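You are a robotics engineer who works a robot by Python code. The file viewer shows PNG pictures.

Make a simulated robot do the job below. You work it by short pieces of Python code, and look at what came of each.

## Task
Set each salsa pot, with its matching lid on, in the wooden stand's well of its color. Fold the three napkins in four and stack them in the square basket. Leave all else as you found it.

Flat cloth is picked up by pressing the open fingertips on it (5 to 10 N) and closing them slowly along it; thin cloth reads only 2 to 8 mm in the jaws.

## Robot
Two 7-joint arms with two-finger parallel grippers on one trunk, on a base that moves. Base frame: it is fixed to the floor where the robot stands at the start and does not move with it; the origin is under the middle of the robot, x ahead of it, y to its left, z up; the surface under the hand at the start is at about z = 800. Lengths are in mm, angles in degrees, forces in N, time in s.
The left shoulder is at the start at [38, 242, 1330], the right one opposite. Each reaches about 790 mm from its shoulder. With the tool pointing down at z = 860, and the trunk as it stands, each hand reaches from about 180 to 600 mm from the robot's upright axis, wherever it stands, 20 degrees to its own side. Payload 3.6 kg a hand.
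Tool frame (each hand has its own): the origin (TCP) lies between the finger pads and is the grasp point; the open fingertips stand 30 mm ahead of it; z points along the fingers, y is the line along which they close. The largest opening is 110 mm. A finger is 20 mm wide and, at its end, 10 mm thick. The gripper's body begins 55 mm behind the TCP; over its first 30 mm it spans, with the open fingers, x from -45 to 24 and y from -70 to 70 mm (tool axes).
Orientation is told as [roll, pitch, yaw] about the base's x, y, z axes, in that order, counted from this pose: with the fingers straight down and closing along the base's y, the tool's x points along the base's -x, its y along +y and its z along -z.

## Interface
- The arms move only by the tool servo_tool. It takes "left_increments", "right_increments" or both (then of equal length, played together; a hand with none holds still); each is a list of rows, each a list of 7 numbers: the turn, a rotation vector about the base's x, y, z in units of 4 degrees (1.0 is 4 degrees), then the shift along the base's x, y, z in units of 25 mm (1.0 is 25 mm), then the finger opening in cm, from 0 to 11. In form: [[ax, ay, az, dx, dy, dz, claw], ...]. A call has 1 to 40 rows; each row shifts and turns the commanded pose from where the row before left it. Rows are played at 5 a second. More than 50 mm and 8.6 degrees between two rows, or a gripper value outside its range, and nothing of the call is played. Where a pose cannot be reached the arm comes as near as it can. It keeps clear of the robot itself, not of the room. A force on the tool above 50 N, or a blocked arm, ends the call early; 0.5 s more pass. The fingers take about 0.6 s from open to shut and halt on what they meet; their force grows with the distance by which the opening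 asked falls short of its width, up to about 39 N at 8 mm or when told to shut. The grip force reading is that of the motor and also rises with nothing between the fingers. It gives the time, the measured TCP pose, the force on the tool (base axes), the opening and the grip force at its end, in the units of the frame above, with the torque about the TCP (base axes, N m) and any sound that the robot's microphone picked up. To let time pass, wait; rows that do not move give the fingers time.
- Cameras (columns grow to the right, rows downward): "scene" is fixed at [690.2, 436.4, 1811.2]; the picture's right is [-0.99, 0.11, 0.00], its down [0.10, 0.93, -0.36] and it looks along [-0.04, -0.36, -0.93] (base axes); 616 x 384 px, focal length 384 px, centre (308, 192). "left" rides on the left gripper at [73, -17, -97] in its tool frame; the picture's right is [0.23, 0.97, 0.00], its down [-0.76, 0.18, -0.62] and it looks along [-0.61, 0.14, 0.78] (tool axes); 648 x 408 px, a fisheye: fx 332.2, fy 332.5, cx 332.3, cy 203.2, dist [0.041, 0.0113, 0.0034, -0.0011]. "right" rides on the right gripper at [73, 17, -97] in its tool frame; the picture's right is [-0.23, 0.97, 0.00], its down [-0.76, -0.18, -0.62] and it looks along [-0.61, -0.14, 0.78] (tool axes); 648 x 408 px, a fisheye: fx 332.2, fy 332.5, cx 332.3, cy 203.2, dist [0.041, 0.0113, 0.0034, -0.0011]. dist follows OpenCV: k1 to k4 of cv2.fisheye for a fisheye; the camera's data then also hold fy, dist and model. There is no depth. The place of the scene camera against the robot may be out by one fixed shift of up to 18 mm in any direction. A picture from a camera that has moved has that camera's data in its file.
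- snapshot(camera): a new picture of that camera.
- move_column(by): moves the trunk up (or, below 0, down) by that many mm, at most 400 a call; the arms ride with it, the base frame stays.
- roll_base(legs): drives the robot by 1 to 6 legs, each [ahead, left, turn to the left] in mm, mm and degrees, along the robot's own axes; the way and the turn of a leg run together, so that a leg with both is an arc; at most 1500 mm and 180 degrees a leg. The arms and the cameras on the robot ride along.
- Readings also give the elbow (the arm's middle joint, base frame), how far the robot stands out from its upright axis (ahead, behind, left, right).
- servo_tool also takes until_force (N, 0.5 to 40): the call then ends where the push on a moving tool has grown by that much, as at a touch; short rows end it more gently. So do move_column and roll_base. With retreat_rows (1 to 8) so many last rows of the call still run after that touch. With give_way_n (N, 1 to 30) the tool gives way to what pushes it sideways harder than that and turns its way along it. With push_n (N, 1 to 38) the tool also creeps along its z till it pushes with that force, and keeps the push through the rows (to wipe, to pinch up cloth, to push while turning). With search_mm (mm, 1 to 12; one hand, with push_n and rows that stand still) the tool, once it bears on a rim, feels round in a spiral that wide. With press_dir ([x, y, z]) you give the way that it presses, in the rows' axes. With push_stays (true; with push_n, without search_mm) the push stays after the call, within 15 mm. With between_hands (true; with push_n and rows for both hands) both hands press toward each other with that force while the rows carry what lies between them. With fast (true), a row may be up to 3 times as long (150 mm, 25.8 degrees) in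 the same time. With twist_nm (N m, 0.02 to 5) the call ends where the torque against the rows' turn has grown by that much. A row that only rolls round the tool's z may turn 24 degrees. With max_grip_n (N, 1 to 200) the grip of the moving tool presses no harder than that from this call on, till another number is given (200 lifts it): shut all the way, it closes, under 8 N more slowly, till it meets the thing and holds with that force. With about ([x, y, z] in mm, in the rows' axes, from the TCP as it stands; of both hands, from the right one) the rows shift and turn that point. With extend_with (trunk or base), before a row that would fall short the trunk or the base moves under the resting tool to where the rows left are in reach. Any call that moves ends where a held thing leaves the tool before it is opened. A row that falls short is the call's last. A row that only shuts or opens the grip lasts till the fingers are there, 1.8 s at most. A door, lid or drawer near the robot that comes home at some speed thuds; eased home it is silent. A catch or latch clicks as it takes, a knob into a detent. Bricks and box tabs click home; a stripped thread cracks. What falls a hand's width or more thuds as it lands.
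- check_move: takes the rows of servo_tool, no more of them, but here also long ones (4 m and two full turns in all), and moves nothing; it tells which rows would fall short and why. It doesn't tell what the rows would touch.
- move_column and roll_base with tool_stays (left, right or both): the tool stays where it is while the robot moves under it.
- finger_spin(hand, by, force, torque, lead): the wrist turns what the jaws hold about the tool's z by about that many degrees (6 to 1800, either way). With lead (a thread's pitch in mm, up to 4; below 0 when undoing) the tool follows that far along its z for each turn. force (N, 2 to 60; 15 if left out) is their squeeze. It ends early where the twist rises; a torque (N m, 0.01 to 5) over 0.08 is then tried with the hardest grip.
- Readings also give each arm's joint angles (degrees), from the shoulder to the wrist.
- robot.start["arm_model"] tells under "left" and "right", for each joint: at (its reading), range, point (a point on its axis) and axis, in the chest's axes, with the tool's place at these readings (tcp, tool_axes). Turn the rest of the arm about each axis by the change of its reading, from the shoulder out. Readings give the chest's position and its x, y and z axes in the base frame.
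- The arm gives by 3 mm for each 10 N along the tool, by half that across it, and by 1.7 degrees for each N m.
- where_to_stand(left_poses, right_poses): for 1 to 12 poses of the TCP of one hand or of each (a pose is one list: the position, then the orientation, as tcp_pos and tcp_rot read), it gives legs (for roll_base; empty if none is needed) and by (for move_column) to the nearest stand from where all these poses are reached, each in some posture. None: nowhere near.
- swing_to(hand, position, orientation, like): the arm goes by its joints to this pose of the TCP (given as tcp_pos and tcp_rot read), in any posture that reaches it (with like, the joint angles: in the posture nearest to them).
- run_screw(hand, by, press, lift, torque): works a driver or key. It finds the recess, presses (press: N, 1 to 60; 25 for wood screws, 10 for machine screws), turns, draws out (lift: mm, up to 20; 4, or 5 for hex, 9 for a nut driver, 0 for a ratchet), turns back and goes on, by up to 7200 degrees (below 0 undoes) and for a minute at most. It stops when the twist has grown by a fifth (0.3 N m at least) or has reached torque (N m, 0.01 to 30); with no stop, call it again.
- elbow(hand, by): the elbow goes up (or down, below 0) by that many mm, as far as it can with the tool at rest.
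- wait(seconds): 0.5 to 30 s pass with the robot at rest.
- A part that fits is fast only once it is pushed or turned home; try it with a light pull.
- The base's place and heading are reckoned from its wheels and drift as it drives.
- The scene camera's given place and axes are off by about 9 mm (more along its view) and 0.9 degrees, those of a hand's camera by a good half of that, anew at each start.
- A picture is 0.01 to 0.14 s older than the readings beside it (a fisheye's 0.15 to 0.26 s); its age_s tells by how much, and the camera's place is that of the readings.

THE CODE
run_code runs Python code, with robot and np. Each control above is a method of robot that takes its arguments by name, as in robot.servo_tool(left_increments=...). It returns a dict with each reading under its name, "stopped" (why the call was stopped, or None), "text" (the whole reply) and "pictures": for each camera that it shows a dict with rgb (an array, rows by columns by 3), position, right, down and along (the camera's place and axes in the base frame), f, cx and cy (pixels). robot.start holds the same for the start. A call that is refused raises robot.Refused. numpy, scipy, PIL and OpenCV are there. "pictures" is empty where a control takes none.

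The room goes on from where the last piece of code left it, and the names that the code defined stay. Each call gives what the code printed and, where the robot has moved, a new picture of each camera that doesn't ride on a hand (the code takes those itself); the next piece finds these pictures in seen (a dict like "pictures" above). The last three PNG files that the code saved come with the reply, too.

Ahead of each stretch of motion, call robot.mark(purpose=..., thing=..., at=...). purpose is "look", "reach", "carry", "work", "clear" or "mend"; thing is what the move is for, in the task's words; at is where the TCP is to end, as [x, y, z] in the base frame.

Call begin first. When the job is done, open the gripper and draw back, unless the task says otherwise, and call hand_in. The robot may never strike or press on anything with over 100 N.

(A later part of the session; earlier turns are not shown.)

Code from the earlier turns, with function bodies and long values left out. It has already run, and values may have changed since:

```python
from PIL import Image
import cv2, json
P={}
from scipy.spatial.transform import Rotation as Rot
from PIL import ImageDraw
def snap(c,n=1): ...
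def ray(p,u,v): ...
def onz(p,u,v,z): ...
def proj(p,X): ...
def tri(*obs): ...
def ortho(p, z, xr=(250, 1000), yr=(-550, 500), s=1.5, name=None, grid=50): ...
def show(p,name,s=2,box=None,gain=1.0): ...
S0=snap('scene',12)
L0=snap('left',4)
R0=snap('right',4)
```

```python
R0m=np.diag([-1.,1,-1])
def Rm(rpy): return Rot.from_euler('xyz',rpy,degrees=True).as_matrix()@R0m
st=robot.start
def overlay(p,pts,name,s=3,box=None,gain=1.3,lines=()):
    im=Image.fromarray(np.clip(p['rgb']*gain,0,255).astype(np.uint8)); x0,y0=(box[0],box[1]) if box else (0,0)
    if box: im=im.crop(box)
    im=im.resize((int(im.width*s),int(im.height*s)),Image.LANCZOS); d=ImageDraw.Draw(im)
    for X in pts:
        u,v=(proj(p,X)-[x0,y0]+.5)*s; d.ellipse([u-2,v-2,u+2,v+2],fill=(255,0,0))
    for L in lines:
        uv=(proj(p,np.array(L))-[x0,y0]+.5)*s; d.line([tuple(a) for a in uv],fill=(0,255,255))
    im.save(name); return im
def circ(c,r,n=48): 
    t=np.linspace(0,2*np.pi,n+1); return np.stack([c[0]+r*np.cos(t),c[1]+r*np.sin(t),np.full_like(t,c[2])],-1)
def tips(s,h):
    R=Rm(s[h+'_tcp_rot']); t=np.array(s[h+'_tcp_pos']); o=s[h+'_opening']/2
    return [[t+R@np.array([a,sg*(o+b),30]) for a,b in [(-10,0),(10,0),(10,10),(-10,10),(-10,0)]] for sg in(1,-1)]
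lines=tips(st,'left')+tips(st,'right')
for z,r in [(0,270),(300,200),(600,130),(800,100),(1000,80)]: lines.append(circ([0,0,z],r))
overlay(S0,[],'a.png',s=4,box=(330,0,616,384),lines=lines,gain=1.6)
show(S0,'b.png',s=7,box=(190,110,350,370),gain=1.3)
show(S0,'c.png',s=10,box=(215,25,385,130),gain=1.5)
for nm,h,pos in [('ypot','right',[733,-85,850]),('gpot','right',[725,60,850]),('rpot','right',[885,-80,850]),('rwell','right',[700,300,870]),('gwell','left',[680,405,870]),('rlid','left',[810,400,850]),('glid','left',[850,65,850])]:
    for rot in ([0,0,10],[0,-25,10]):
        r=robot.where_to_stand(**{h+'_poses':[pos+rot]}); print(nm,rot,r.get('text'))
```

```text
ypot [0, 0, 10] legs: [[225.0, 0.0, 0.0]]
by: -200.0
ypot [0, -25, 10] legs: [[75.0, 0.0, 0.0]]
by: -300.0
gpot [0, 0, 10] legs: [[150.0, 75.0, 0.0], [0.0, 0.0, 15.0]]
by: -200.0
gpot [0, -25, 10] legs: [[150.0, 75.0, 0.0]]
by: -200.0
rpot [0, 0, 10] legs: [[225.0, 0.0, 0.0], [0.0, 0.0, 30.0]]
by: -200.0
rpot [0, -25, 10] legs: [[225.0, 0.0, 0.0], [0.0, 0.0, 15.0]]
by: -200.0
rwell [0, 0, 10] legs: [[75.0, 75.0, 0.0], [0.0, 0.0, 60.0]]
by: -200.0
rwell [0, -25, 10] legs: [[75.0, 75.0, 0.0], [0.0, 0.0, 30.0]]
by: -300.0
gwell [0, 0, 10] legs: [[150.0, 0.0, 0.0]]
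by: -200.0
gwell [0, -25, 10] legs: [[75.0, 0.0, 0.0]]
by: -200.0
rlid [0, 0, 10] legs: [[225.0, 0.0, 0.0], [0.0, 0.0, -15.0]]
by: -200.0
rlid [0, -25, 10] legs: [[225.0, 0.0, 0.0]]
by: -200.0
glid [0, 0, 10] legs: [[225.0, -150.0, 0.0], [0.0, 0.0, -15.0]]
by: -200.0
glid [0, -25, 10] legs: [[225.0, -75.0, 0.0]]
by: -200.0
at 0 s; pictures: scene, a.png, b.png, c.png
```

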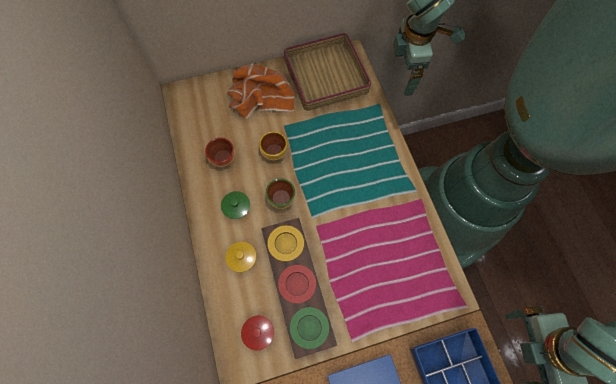

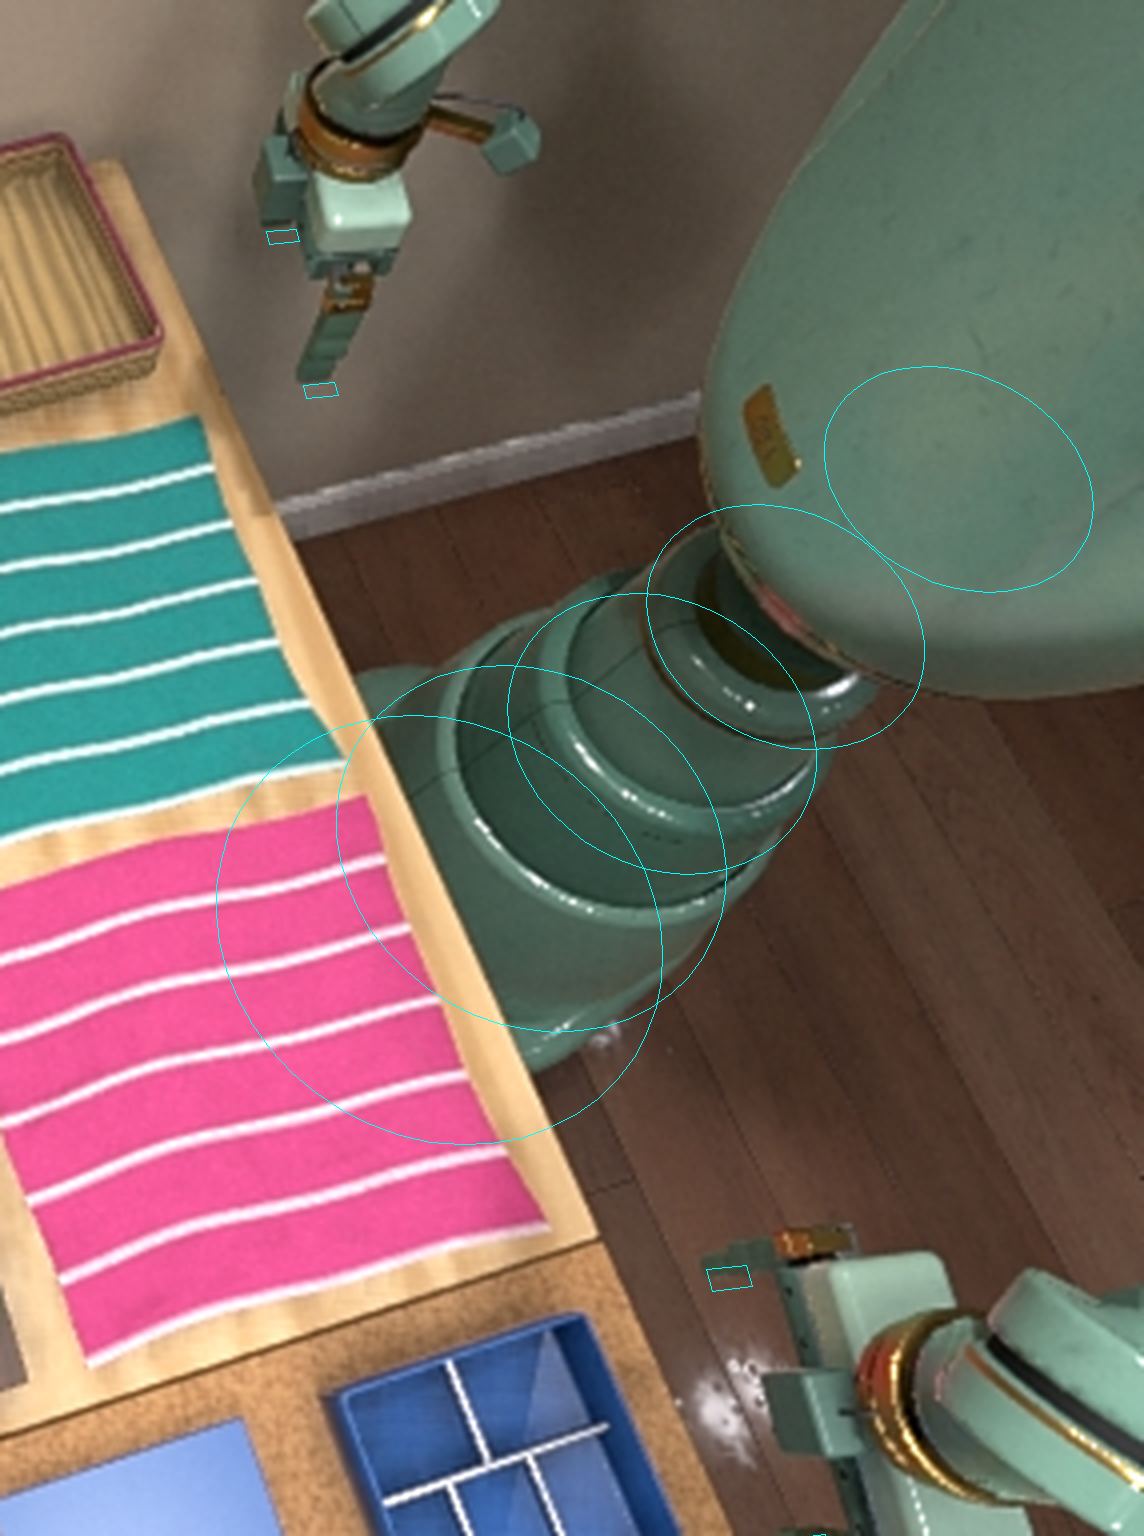

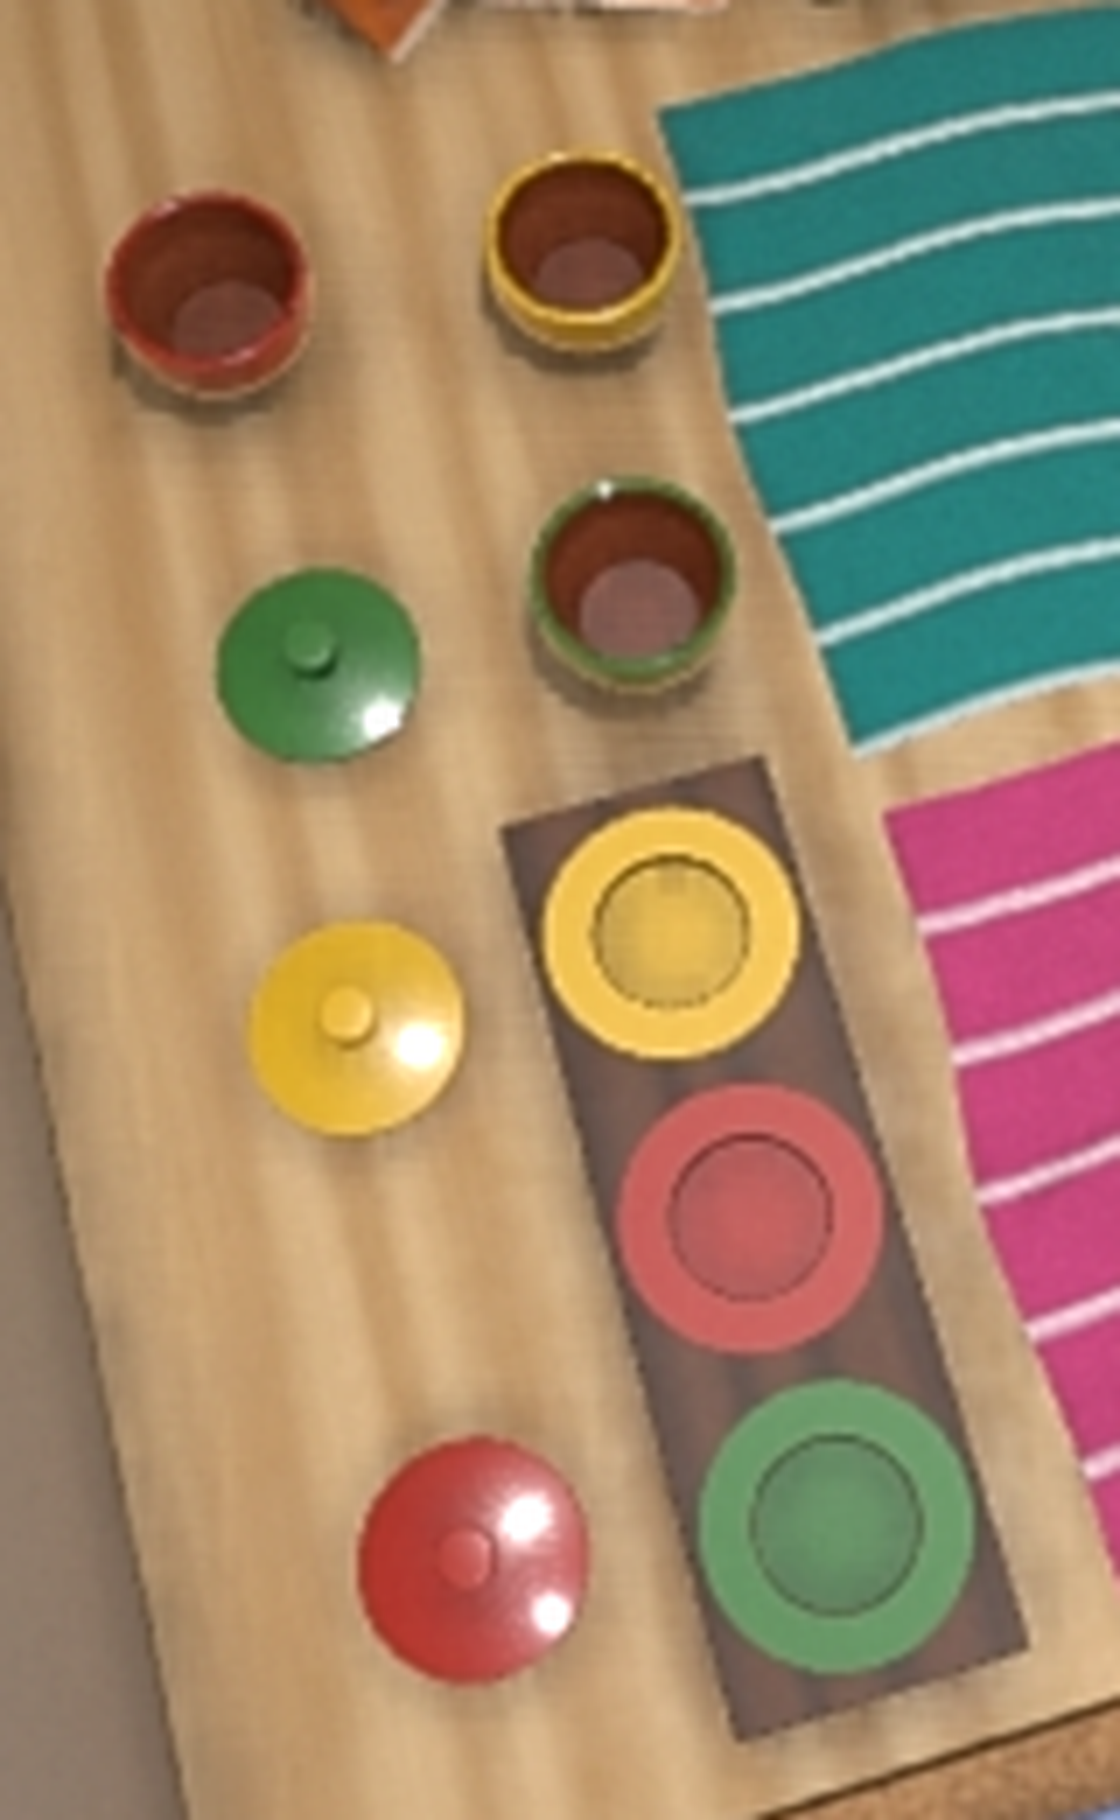

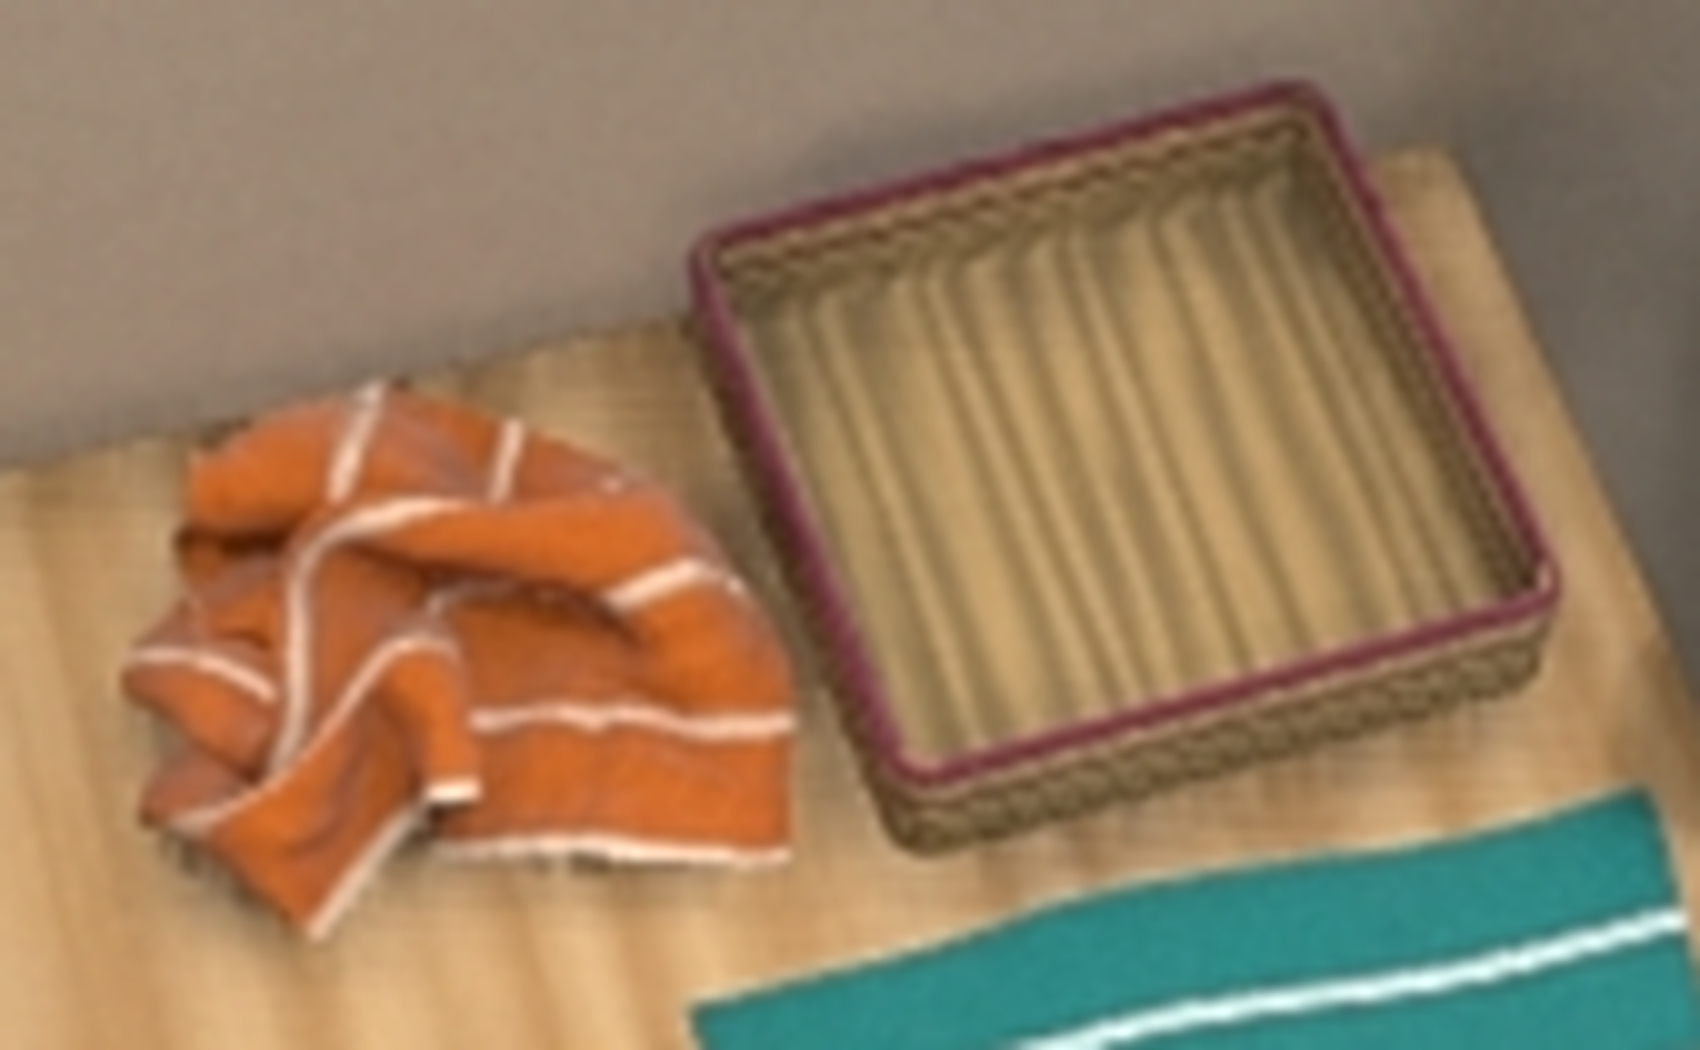

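```python
from scipy.optimize import least_squares
AM=st['arm_model']
def fk(h,q):
    m=AM[h]; R=np.eye(3); t=np.zeros(3); pts=[]
    for i in range(7):
        p=np.array(m['point'][i]); a=np.array(m['axis'][i]); a=a/np.linalg.norm(a)
        pts.append(R@p+t)
        Ri=Rot.from_rotvec(a*np.radians(q[i]-m['at'][i])).as_matrix()
        t=R@(p-Ri@p)+t; R=R@Ri
    return R@np.array(m['tcp'])+t, R@np.array(m['tool_axes']).T, np.array(pts)
for h in('left','right'):
    q=np.array(AM[h]['at']); p,R,pts=fk(h,q)
    C=np.array(st['chest axes']).T; print(h,C@p+st['chest position'],st[h+'_tcp_pos']); print(np.round(C@R,3).tolist())
    for e in (2,10,20,30,45):
        q2=q.copy(); q2[3]=e; p2,R2,pts2=fk(h,q2); print(e,np.linalg.norm(pts2[5]-pts2[1]),end='; ')
    print(np.linalg.norm(pts[5]-p))
r=robot.check_move(right_increments=[[0,0,0,14,3,-7,11]]); print(r['text'])
r=robot.check_move(right_increments=[[0,0,0,9,-2,-7,11]]); print(r['text'])
r=robot.check_move(right_increments=[[0,0,0,8,-2,-7,11]]); print(r['text'])
r=robot.check_move(right_increments=[[0,0,0,7,-2,-7,11]]); print(r['text'])
for x in (600,620,640,660,680,700,720,760):
    r=robot.where_to_stand(right_poses=[[x,-242,850,0,0,0]]); print(x,r['text'].replace('\n',' '))
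```

```text
left [ 286.   499.3 1047. ] [286.5, 499.4, 1046.7]
[[-1.0, -0.003, 0.003], [-0.003, 1.0, 0.008], [-0.003, 0.007, -1.0]]
2 600.8595215605176; 10 602.7427953799063; 20 600.9742462914174; 30 594.6392424285942; 45 576.6900901395495; 190.06317370811212
right [ 376.  -161.8 1032.4] [376.3, -161.8, 1032.0]
[[-1.0, -0.002, -0.008], [-0.002, 1.0, -0.0], [0.008, -0.0, -1.0]]
2 600.9365336378146; 10 602.8180969069065; 20 601.0468699433926; 30 594.708607610546; 45 576.753532445172; 189.9685237085344
right hand would fall short: row 1 (row 1: joint 7 at its end (1 is at the shoulder); short by 170.0 mm and 0.0 degrees; the last pose is in reach with the trunk moved by -350.0 mm; with extend_with the robot looks for a place from which the rows are in reach)
right hand would fall short: row 1 (row 1: joint 7 at its end (1 is at the shoulder); short by 53.0 mm and 0.0 degrees; the last pose is in reach with the trunk moved by -150.0 mm; with extend_with the robot looks for a place from which the rows are in reach)
right hand would fall short: row 1 (row 1: joint 7 at its end (1 is at the shoulder); short by 28.0 mm and 0.0 degrees; the last pose is in reach with the trunk moved by -100.0 mm; with extend_with the robot looks for a place from which the rows are in reach)
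every row is in reach
600 legs: [] by: -300.0
620 legs: [[75.0, 0.0, 0.0]] by: -200.0
640 legs: [[75.0, 0.0, 0.0]] by: -200.0
660 legs: [[75.0, 0.0, 0.0]] by: -300.0
680 legs: [[75.0, 0.0, 0.0]] by: -300.0
700 legs: [[150.0, 0.0, 0.0]] by: -200.0
720 legs: [[225.0, 0.0, 0.0]] by: -100.0
760 legs: [[225.0, 0.0, 0.0]] by: -200.0
at 0 s; pictures: scene
```

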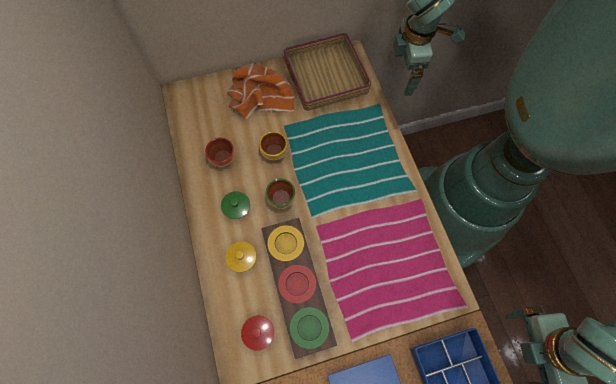

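```python
import re
t0=np.array(st['right_tcp_pos'])
for z in (850,950):
  for x in range(560,880,20):
    d=(np.array([x,-242,z])-t0)/25
    r=robot.check_move(right_increments=[[0,0,0,*d,11]]); 
    m=re.search(r'short by ([\d.]+) mm.*?;(.*?);',r['text']); print(z,x,m.groups() if m else r['text'])
print({k:v for k,v in r.items() if k!='pictures'})
```

```text
850 560 ('20.0', ' another posture of the arm reaches the last pose')
850 580 ('40.0', ' the last pose is in reach with the trunk moved by -100.0 mm')
850 600 ('58.0', ' the last pose is in reach with the trunk moved by -150.0 mm')
850 620 ('76.0', ' the last pose is in reach with the trunk moved by -200.0 mm')
850 640 ('93.0', ' the last pose is in reach with the trunk moved by -200.0 mm')
850 660 ('111.0', ' the last pose is in reach with the trunk moved by -250.0 mm')
850 680 ('132.0', ' the last pose is in reach with the trunk moved by -300.0 mm')
850 700 ('151.0', ' the last pose is in reach with the trunk moved by -350.0 mm')
850 720 ('171.0', ' the last pose is in reach with the trunk moved by -400.0 mm')
850 740 ('190.0', ' the last pose is in reach with the trunk moved by -350.0 mm')
850 760 ('209.0', ' the last pose is in reach with the trunk moved by -400.0 mm')
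850 780 ('225.0', ' no clear posture reaches the last pose from here')
850 800 ('243.0', ' no clear posture reaches the last pose from here')
850 820 ('264.0', ' no clear posture reaches the last pose from here')
850 840 ('282.0', ' no clear posture reaches the last pose from here')
850 860 ('303.0', ' no clear posture reaches the last pose from here')
950 560 every row is in reach
950 580 ('9.0', ' another posture of the arm reaches the last pose')
950 600 ('29.0', ' another posture of the arm reaches the last pose')
950 620 ('50.0', ' the last pose is in reach with the trunk moved by -150.0 mm')
950 640 ('69.0', ' the last pose is in reach with the trunk moved by -200.0 mm')
950 660 ('87.0', ' the last pose is in reach with the trunk moved by -250.0 mm')
950 680 ('109.0', ' the last pose is in reach with the trunk moved by -300.0 mm')
950 700 ('127.0', ' the last pose is in reach with the trunk moved by -250.0 mm')
950 720 ('145.0', ' the last pose is in reach with the trunk moved by -300.0 mm')
950 740 ('164.0', ' the last pose is in reach with the trunk moved by -400.0 mm')
950 760 ('185.0', ' no clear posture reaches the last pose from here')
950 780 ('204.0', ' no clear posture reaches the last pose from here')
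950 800 ('224.0', ' no clear posture reaches the last pose from here')
950 820 ('241.0', ' no clear posture reaches the last pose from here')
950 840 ('260.0', ' no clear posture reaches the last pose from here')
950 860 ('281.0', ' no clear posture reaches the last pose from here')
{'stopped': None, 'text': 'right hand would fall short: row 1 (row 1: joint 7 at its end (1 is at the shoulder); short by 281.0 mm and 0.0 degrees; no clear posture reaches the last pose from here; it does with the base 200.0 mm ahead and 0.0 to the left and the trunk moved by -300.0; with extend_with the robot looks for a place from which the rows are in reach)', 'right hand would fall short': 'row 1 (row 1: joint 7 at its end (1 is at the shoulder); short by 281.0 mm and 0.0 degrees; no clear posture reaches the last pose from here; it does with the base 200.0 mm ahead and 0.0 to the left and the trunk moved by -300.0; with extend_with the robot looks for a place from which the rows are in reach)'}
at 0 s; pictures: scene
```

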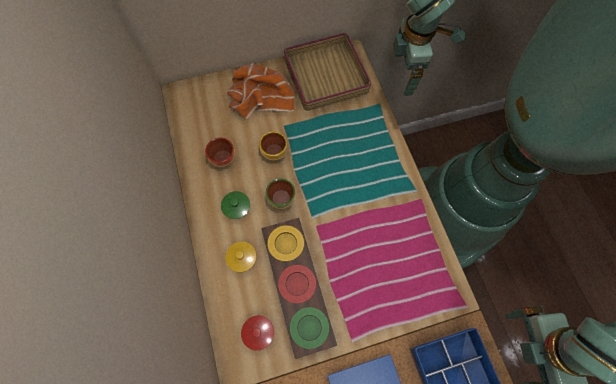

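```python
for pos in ([900,-242,850],[1000,-100,850],[1100,0,1200],[-1200,0,850],[-900,600,850],[0,1200,850]):
    r=robot.where_to_stand(right_poses=[pos+[0,0,0]]); print(pos,r['text'].replace('\n',' '))
for x in (700,740,780,820,860):
  for z in (830,):
    r=robot.where_to_stand(right_poses=[[x,-242,z,0,0,0]],left_poses=[[x,242,z,0,0,0]]); print(x,z,r['text'].replace('\n',' '))
r=robot.where_to_stand(right_poses=[[733,-85,850,0,-25,10],[725,60,850,0,-25,10],[885,-80,850,0,-25,10],[720,190,870,0,-25,10],[700,300,870,0,-25,10],[680,408,870,0,-25,10]]); print(r['text'])
show(L0,'a.png',s=8,box=(0,200,100,330),gain=1.3)
show(R0,'b.png',s=8,box=(530,170,648,310),gain=1.3)
```

```text
[900, -242, 850] legs: [[225.0, -75.0, 0.0], [0.0, 0.0, 30.0]] by: -200.0
[1000, -100, 850] legs: [[225.0, -75.0, 0.0], [0.0, 0.0, 60.0]] by: -200.0
[1100, 0, 1200] legs: None by: None
[-1200, 0, 850] legs: [[-825.0, 150.0, 0.0]] by: -100.0
[-900, 600, 850] legs: [[-600.0, 600.0, 0.0]] by: -100.0
[0, 1200, 850] legs: [[-225.0, 1050.0, 0.0]] by: -100.0
700 830 legs: [[150.0, 0.0, 0.0]] by: -200.0
740 830 legs: [[225.0, 0.0, 0.0]] by: -200.0
780 830 legs: [[225.0, 0.0, 0.0]] by: -200.0
820 830 legs: [[225.0, 0.0, 0.0]] by: -200.0
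860 830 legs: [[225.0, 0.0, 0.0]] by: -200.0
legs: [[150.0, 75.0, 0.0], [0.0, 0.0, 60.0]]
by: -100.0
at 0 s; pictures: scene, a.png, b.png
```

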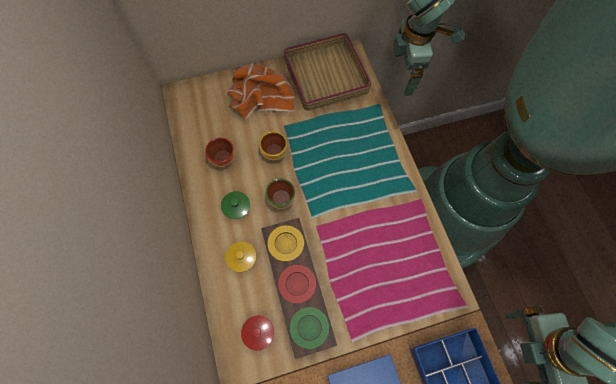

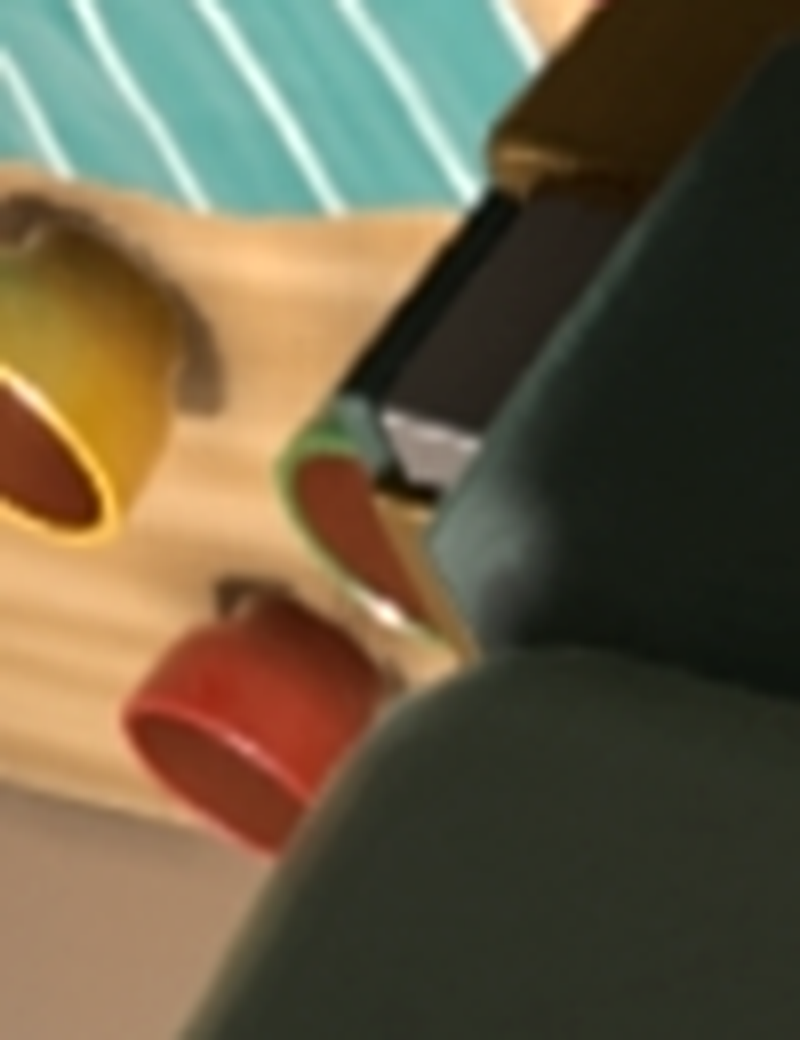

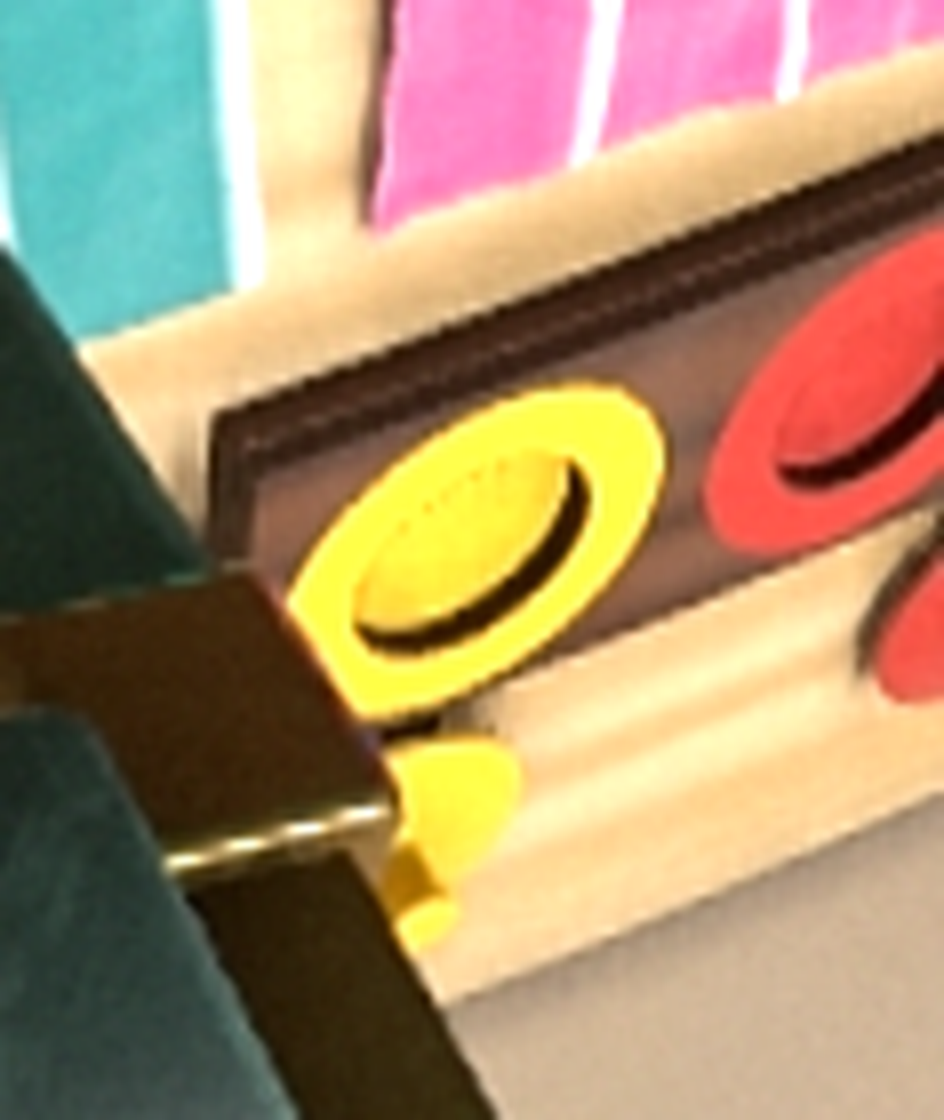

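```python
TA=np.radians(10.3); U=np.array([np.cos(TA),np.sin(TA),0]); V=np.array([-np.sin(TA),np.cos(TA),0]); Z=np.array([0,0,1.])
def W(u,v,z): return u*U+v*V+z*Z
def uv(X): X=np.asarray(X); return np.array([X@U,X@V,X[2]])
def Rz(a): return Rot.from_euler('z',a,degrees=True).as_matrix()
def chest_for(bx,by,hd,dz): 
    return np.array([bx,by,0])+Rz(hd)@np.array([18.2,0,1331+dz]), Rz(hd)@np.array(st['chest axes']).T
def chest_of(s): return np.array(s['chest position']),np.array(s['chest axes']).T
def ik(h,ch,pos,R,q0,wq=0.02):
    c,C=ch; pt=C.T@(np.asarray(pos)-c); Rt=C.T@R; rg=np.array(AM[h]['range']); q0=np.clip(np.array(q0,float),rg[:,0]+1,rg[:,1]-1)
    def f(q):
        p,Rr,_=fk(h,q); return np.r_[p-pt,Rot.from_matrix(Rr@Rt.T).as_rotvec()*300,wq*(q-q0)]
    s=least_squares(f,q0,bounds=(rg[:,0],rg[:,1])); p,Rr,pts=fk(h,s.x)
    return s.x,np.linalg.norm(s.fun[:6]),C@pts[3]+c
# circle fits in the scene picture
def edge_circle(p,c,r,span=5,n=72,mask=None,iters=3,sign=0,chan=None,verbose=False):
    from scipy.ndimage import map_coordinates,gaussian_filter
    c=np.array(c,float); img=gaussian_filter(p['rgb'].astype(float),(0.6,0.6,0))
    for it in range(iters):
        pts=[]
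        for t in np.linspace(0,2*np.pi,n,endpoint=False):
            if mask and not mask(np.degrees(t)): continue
            rs=np.arange(r-span,r+span,0.2); X=c+np.outer(rs,[np.cos(t),np.sin(t),0]); q=proj(p,X)
            if q.min()<1 or q[:,0].max()>img.shape[1]-2 or q[:,1].max()>img.shape[0]-2: continue
            pr=np.stack([map_coordinates(img[...,k],[q[:,1],q[:,0]],order=3,prefilter=False) for k in range(3)],-1)
            g=np.linalg.norm(np.gradient(pr,axis=0),axis=1) if chan is None else np.gradient(pr@np.array(chan))
            i=np.argmax(g[1:-1])+1; pts.append(X[i])
        pts=np.array(pts)
        s=least_squares(lambda a:np.hypot(*(pts[:,:2]-a[:2]).T)-a[2],[c[0],c[1],r],loss='soft_l1',f_scale=0.4)
        c[:2]=s.x[:2]; r=s.x[2]; span=max(2.5,span*.7)
    return c,r,np.median(abs(s.fun)),pts
def bp(u,v,z): return onz(S0,190+u/7-.5,110+v/7-.5,z)
for nm,u_,v_,z,r in [('ywell',671,933,811,48),('rwell',751,1218,811,48),('gwell',837,1526,811,48),('glid',318,666,802,41),('ylid',357,1028,802,41),('rlid',474,1560,802,41),('rpot',207,279,855,32),('ypot',584,236,855,32),('gpot',633,574,855,32)]:
    c,rr,e,_=edge_circle(S0,bp(u_,v_,z),r,span=4); print(nm,c,uv(c),round(rr,1),round(e,2))
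print('rpot rim',tri((S0,190+207/7-.5,110+279/7-.5),(L0,228/8-.5,200+785/8-.5)))
print('yknob',tri((S0,190+348/7-.5,110+1014/7-.5),(R0,530+428/8-.5,170+922/8-.5)))
print('stand corner top',tri((S0,190+763/7-.5,110+756/7-.5),(R0,530+258/8-.5,170+484/8-.5)))
ch=chest_for(149,73,55,-150)
T={'ypot':(706,-210,845),'gpot':(724,-71,845),'rpot':(856,-237,845),'ywell':(742,58,865),'rwell':(742,170,865),'gwell':(742,280,865),'glid':(848,-88,835),'ylid':(867,58,835),'rlid':(867,252,835)}
for q0 in (st['right_joint angles'],[40,60,-60,80,100,-70,40]):
  for k,t in T.items():
    R=Rz(25)@Rm([0,-20 if k=='rlid' else 0,0]) 
    q,e,el=ik('right',ch,W(*t),R,q0); print(k,q,round(e,1),uv(el))
```

```text
ywell [723.8 187.2 811. ] [745.6  54.8 811. ] 48.6 0.12
rwell [704.1 296.2 811. ] [745.7 165.6 811. ] 48.4 0.12
gwell [684.4 405.3 811. ] [745.8 276.4 811. ] 48.4 0.11
glid [854.5  62.1 802. ] [851.8 -91.7 802. ] 40.9 0.28
ylid [845.8 208.7 802. ] [869.5  54.1 802. ] 40.3 0.11
rlid [812.8 402.8 802. ] [871.7 251.  802. ] 41.0 0.25
rpot [884.7 -87.6 855. ] [ 854.8 -244.4  855. ] 37.3 0.91
ypot [733.1 -90.2 855. ] [ 705.1 -219.8  855. ] 34.5 0.12
gpot [724.3  57.5 855. ] [722.9 -72.9 855. ] 37.5 1.24
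rpot rim (array([889.6, -92.8, 835.3]), [4.6, 4.6])
yknob (array([841. , 213.6, 822.7]), [6.5, 6.5])
stand corner top (array([679.1, 125.7, 812.8]), [4.5, 4.5])
ypot [  75.5  108.2 -106.4  109.6 -114.8   67.2 -165.9] 0.0 [ 521.3 -366.5 1193.6]
gpot [  69.5   88.6  -94.1  109.1 -121.5   76.  -148.5] 0.0 [ 599.1 -298.1 1163.8]
rpot [ -22.5  101.2  -19.9   80.9  -90.1   52.9 -172. ] 48.2 [ 606.3 -286.5 1214.4]
ywell [  70.7   68.3  -84.8   98.8 -127.5   90.8 -145.5] 0.0 [ 647.4 -205.3 1129.2]
rwell [  73.4   49.   -83.3   83.4 -131.1   96.6 -144.7] 0.0 [ 661.5 -102.9 1108.1]
gwell [  76.8   27.1  -83.4   56.8 -131.4   97.9 -150.2] 0.0 [ 637.9   14.2 1103.1]
glid [ 101.2   72.6 -133.6   73.8  -94.2   66.6 -172. ] 0.6 [ 643.5 -226.2 1176.8]
ylid [  73.3   53.3  -87.2   56.4 -117.9   86.5 -172. ] 0.0 [ 661.2 -126.3 1111.4]
rlid [  73.5   26.5  -82.    40.  -136.5   73.4 -151.4] 0.0 [ 633.3   13.8 1087.2]
ypot [ 36.6 107.7 -78.5 109.6 104.9 -51.9  46.9] 0.0 [ 548.6 -340.7 1239.7]
gpot [ 38.1  88.4 -62.  109.1 101.1 -77.1  74.4] 0.0 [ 597.6 -299.5 1160. ]
rpot [ 36.6  87.3 -61.1  64.9 121.4 -76.   26. ] 0.0 [ 599.3 -296.9 1154.6]
ywell [ 55.7  66.8 -65.4  98.8 105.  -98.9  90.3] 0.0 [ 639.7 -208.8 1101.1]
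rwell [  66.6   48.   -72.6   83.4  105.4 -103.1   95.6] 0.0 [ 655.6 -104.5 1086.5]
gwell [  72.3   26.3  -73.5   56.8  103.3 -103.6   90.9] 0.0 [ 632.8   13.7 1085.8]
glid [ 46.1  74.4 -58.8  73.6 108.2 -87.   52.4] 0.0 [ 623.8 -249.1 1111.9]
ylid [ 61.7  51.5 -63.7  56.4 102.9 -96.6  61.2] 0.0 [ 652.3 -128.1 1080.2]
rlid [ 69.5  25.6 -69.7  40.   76.4 -77.6  68.8] 0.0 [ 628.3   13.5 1073.4]
at 0 s; pictures: none, as the robot has not moved
```

```python
LAST=dict(st)
def upd(r,quiet=False):
    global LAST
    LAST={**LAST,**{k:v for k,v in r.items() if k not in('pictures',)}}
    if not quiet:
        print('t',r.get('clock'),'stopped:',r.get('stopped'))
        for h in('left','right'):
            if h+'_tcp_pos' in r: print(' ',h,'uvz',uv(r[h+'_tcp_pos']),'rot',r[h+'_tcp_rot'],'F',r[h+'_contact_force'],'op',r[h+'_opening'],'gf',r[h+'_grip_force'],'q',np.round(r[h+'_joint angles']).astype(int).tolist(),'el',uv(r[h+'_elbow']).round())
        ex={k:v for k,v in r.items() if k not in st and k!='pictures'}
        if ex: print('  extra',ex)
    return r
robot.mark(purpose='reach',thing='yellow salsa pot',at=[498,292,1032])
r=upd(robot.roll_base(legs=[[172,-4,55]])); print(r['text'])
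S1=snap('scene',6); show(S1,'a.png',s=3,gain=1.3)
R1=snap('right',3); show(R1,'b.png')
```

```text
t 2.7 stopped: None
  left uvz [   8.7  602.6 1046.1] rot [0.4, -0.1, 55.5] F [0.0, 0.2, 0.0] op 110.1 gf 0.0 q [23, 103, -48, 116, 108, -70, 39] el [-201.  463. 1381.]
  right uvz [ 540.   199.5 1031.9] rot [-0.1, 0.5, 55.5] F [0.0, 0.1, 0.3] op 110.1 gf 0.0 q [75, 42, -90, 117, -139, 103, -138] el [ 660.  -62. 1254.]
clock: 2.7
left_tcp_pos: [-99.2, 594.4, 1046.1]
left_tcp_rot: [0.4, -0.1, 55.5]
left_contact_force: [0.0, 0.2, 0.0]
left_wrist_torque: [-0.02, 0.01, 0.0]
left_opening: 110.1
left_grip_force: 0.0
left_joint angles: [22.6, 102.6, -48.0, 115.8, 108.1, -70.5, 38.7]
left_elbow: [-281.0, 420.0, 1380.9]
right_tcp_pos: [495.6, 292.8, 1031.9]
right_tcp_rot: [-0.1, 0.5, 55.5]
right_contact_force: [0.0, 0.1, 0.3]
right_wrist_torque: [0.0, -0.01, 0.0]
right_opening: 110.1
right_grip_force: 0.0
right_joint angles: [75.1, 42.4, -89.8, 116.6, -138.9, 103.3, -137.6]
right_elbow: [660.1, 57.1, 1254.0]
trunk travel left (down, up): [-445.0, 319.0]
robot x, y, heading: [149.2, 74.2, 55.5]
stands out: [440.0, 300.0, 620.0, 490.0]
chest position: [159.3, 90.3, 1330.9]
chest axes: [[0.5675, 0.8218, -0.0502], [-0.8229, 0.5682, -0.0005], [0.0281, 0.0416, 0.9987]]
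at 3 s; pictures: scene, a.png, b.png
```

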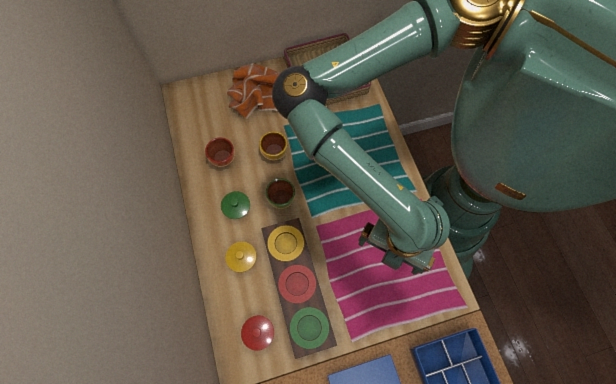

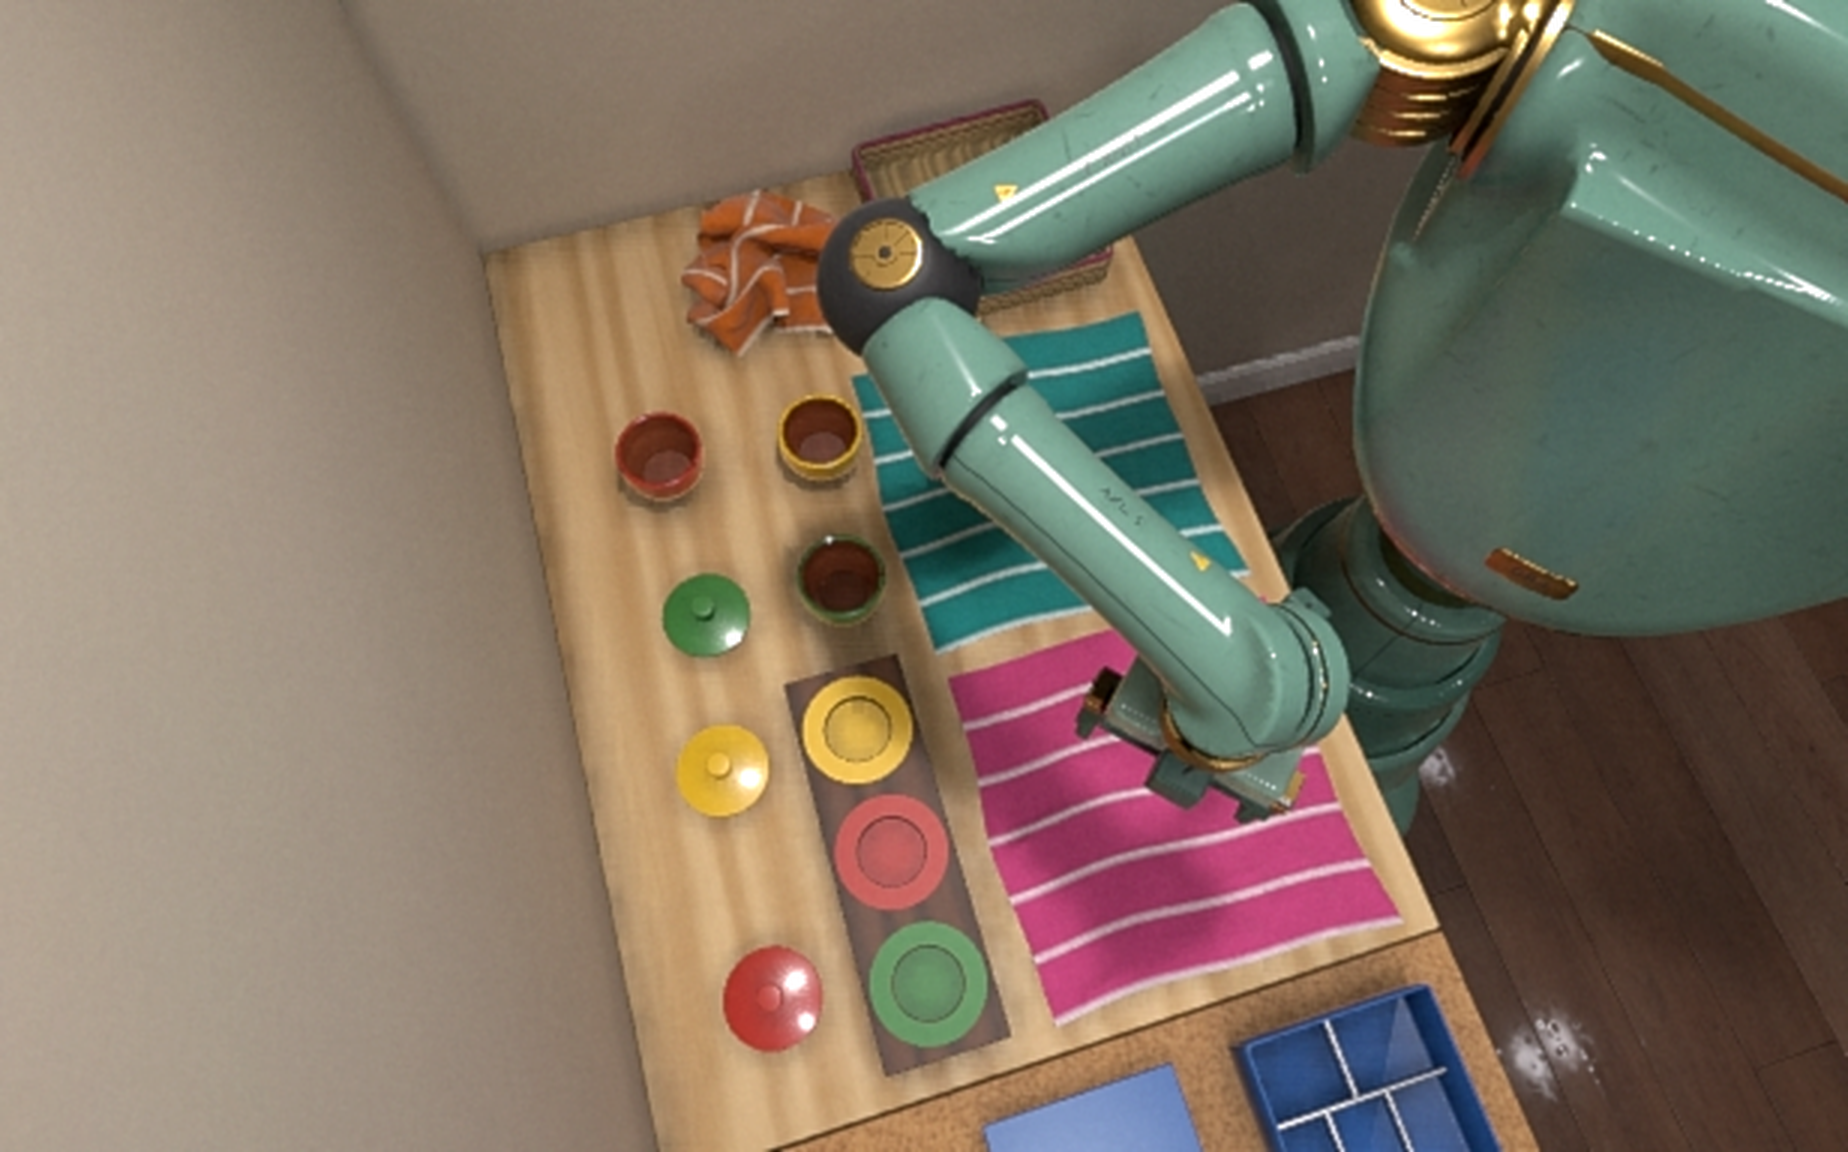

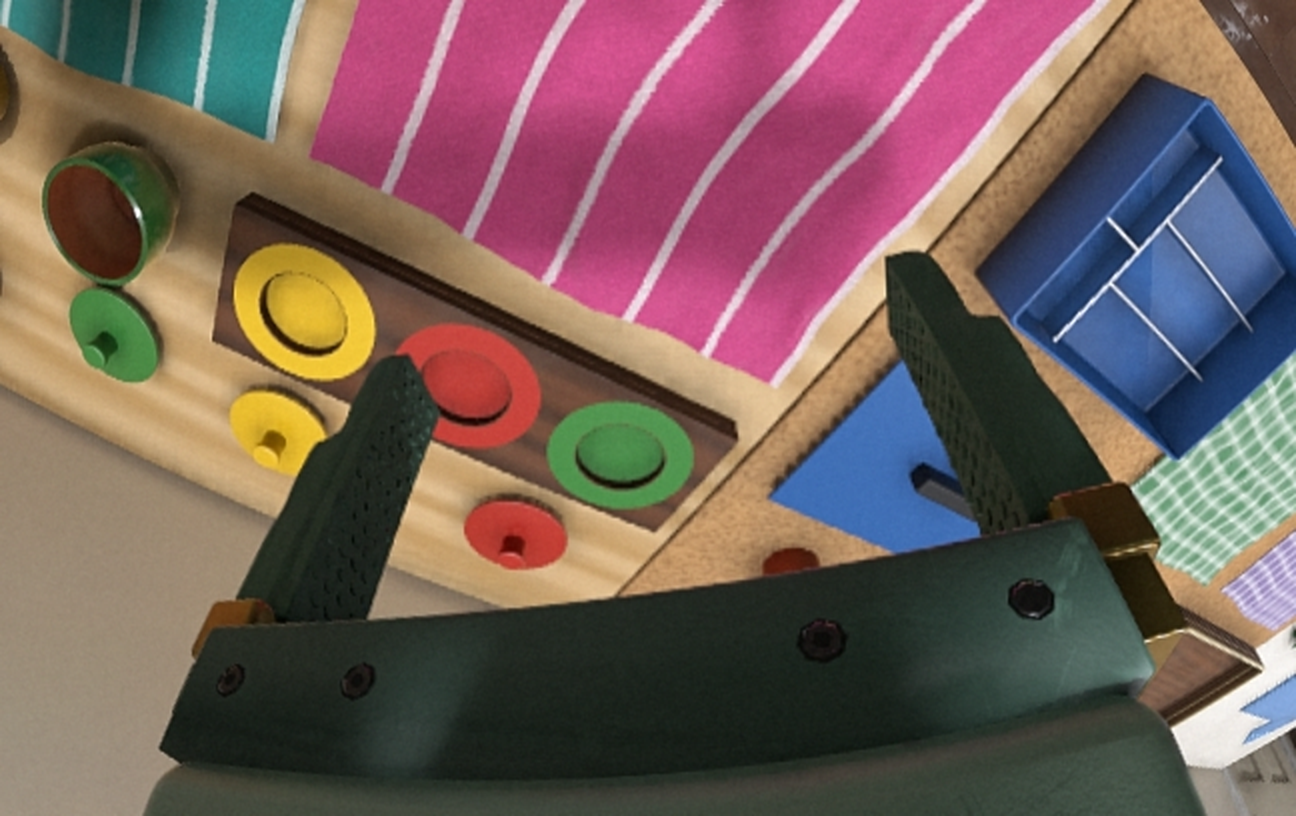

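```python
from matplotlib.path import Path
sil0=np.array([(1672,0),(1600,100),(1545,200),(1520,280),(1516,340),(1530,410),(1570,465),(1625,502),(1700,520),(1780,522),(1848,512),(2600,400),(2600,-900),(1900,-900)])/3
sil1=np.array([(1440,150),(1400,205),(1372,300),(1355,390),(1358,460),(1380,520),(1420,565),(1470,600),(1530,625),(1620,635),(1720,625),(1848,595),(2600,400),(2600,-900),(1440,-900)])/3
def inrobot(Xr,b): return np.array([b[0],b[1],0])+Xr@Rz(b[2]).T
for z in range(860,1120,20):
    g=np.stack(np.meshgrid(np.arange(-200,260,4.),np.arange(-260,260,4.)),-1).reshape(-1,2); g=np.c_[g,np.full(len(g),z)]
    gm=g*[1,-1,1]; ok=np.ones(len(g),bool)
    for gg in (g,gm):
        ok&=Path(sil0).contains_points(proj(S0,inrobot(gg,(0,0,0))))&Path(sil1).contains_points(proj(S0,inrobot(gg,(149,74,55.5))))
    if ok.any(): print(z,'front',g[ok,0].max(),'diag',(g[ok]@[.707,-.707,0]).max().round(),'side',g[ok,1].max())
show(R1,'a.png',s=5,box=(0,40,390,300),gain=1.2)
```

```text
Traceback (most recent call last):
  File "code9", line 2, in <module>
    from matplotlib.path import Path
ModuleNotFoundError: No module named 'matplotlib'
at 3 s; pictures: none, as the robot has not moved
```

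```python
sil0=np.array([(1672,0),(1600,100),(1545,200),(1520,280),(1516,340),(1530,410),(1570,465),(1625,502),(1700,520),(1780,522),(1848,512),(2600,400),(2600,-900),(1900,-900)])/3
sil1=np.array([(1440,150),(1400,205),(1372,300),(1355,390),(1358,460),(1380,520),(1420,565),(1470,600),(1530,625),(1620,635),(1720,625),(1848,595),(2600,400),(2600,-900),(1440,-900)])/3
def inpoly(poly,q):
    m=np.zeros((1400,2000),np.uint8); cv2.fillPoly(m,[np.round((poly+[0,310])*2).astype(np.int32)],1)
    i=np.round((q+[0,310])*2).astype(int); ok=(i[:,0]>=0)&(i[:,0]<2000)&(i[:,1]>=0)&(i[:,1]<1400); out=np.zeros(len(q),bool); out[ok]=m[i[ok,1],i[ok,0]]>0; return out
def inrobot(Xr,b): return np.array([b[0],b[1],0])+Xr@Rz(b[2]).T
for z in range(860,1120,20):
    g=np.stack(np.meshgrid(np.arange(-200,260,4.),np.arange(-260,260,4.)),-1).reshape(-1,2); g=np.c_[g,np.full(len(g),z)]
    gm=g*[1,-1,1]; ok=np.ones(len(g),bool)
    for gg in (g,gm):
        ok&=inpoly(sil0,proj(S0,inrobot(gg,(0,0,0))))&inpoly(sil1,proj(S0,inrobot(gg,(149,74,55.5))))
    if ok.any(): print(z,'front',g[ok,0].max(),'diag',(g[ok]@[.707,-.707,0]).max().round(),'side',g[ok,1].max())
show(R1,'a.png',s=5,box=(0,40,390,300),gain=1.2)
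```

```text
860 front 52.0 diag 54.0 side 100.0
880 front 68.0 diag 68.0 side 108.0
900 front 88.0 diag 85.0 side 112.0
920 front 104.0 diag 99.0 side 120.0
940 front 116.0 diag 116.0 side 128.0
960 front 128.0 diag 130.0 side 136.0
980 front 140.0 diag 147.0 side 140.0
1000 front 148.0 diag 156.0 side 148.0
1020 front 160.0 diag 164.0 side 156.0
1040 front 172.0 diag 170.0 side 164.0
1060 front 180.0 diag 173.0 side 168.0
1080 front 192.0 diag 175.0 side 176.0
1100 front 200.0 diag 181.0 side 180.0
at 3 s; pictures: a.png
```

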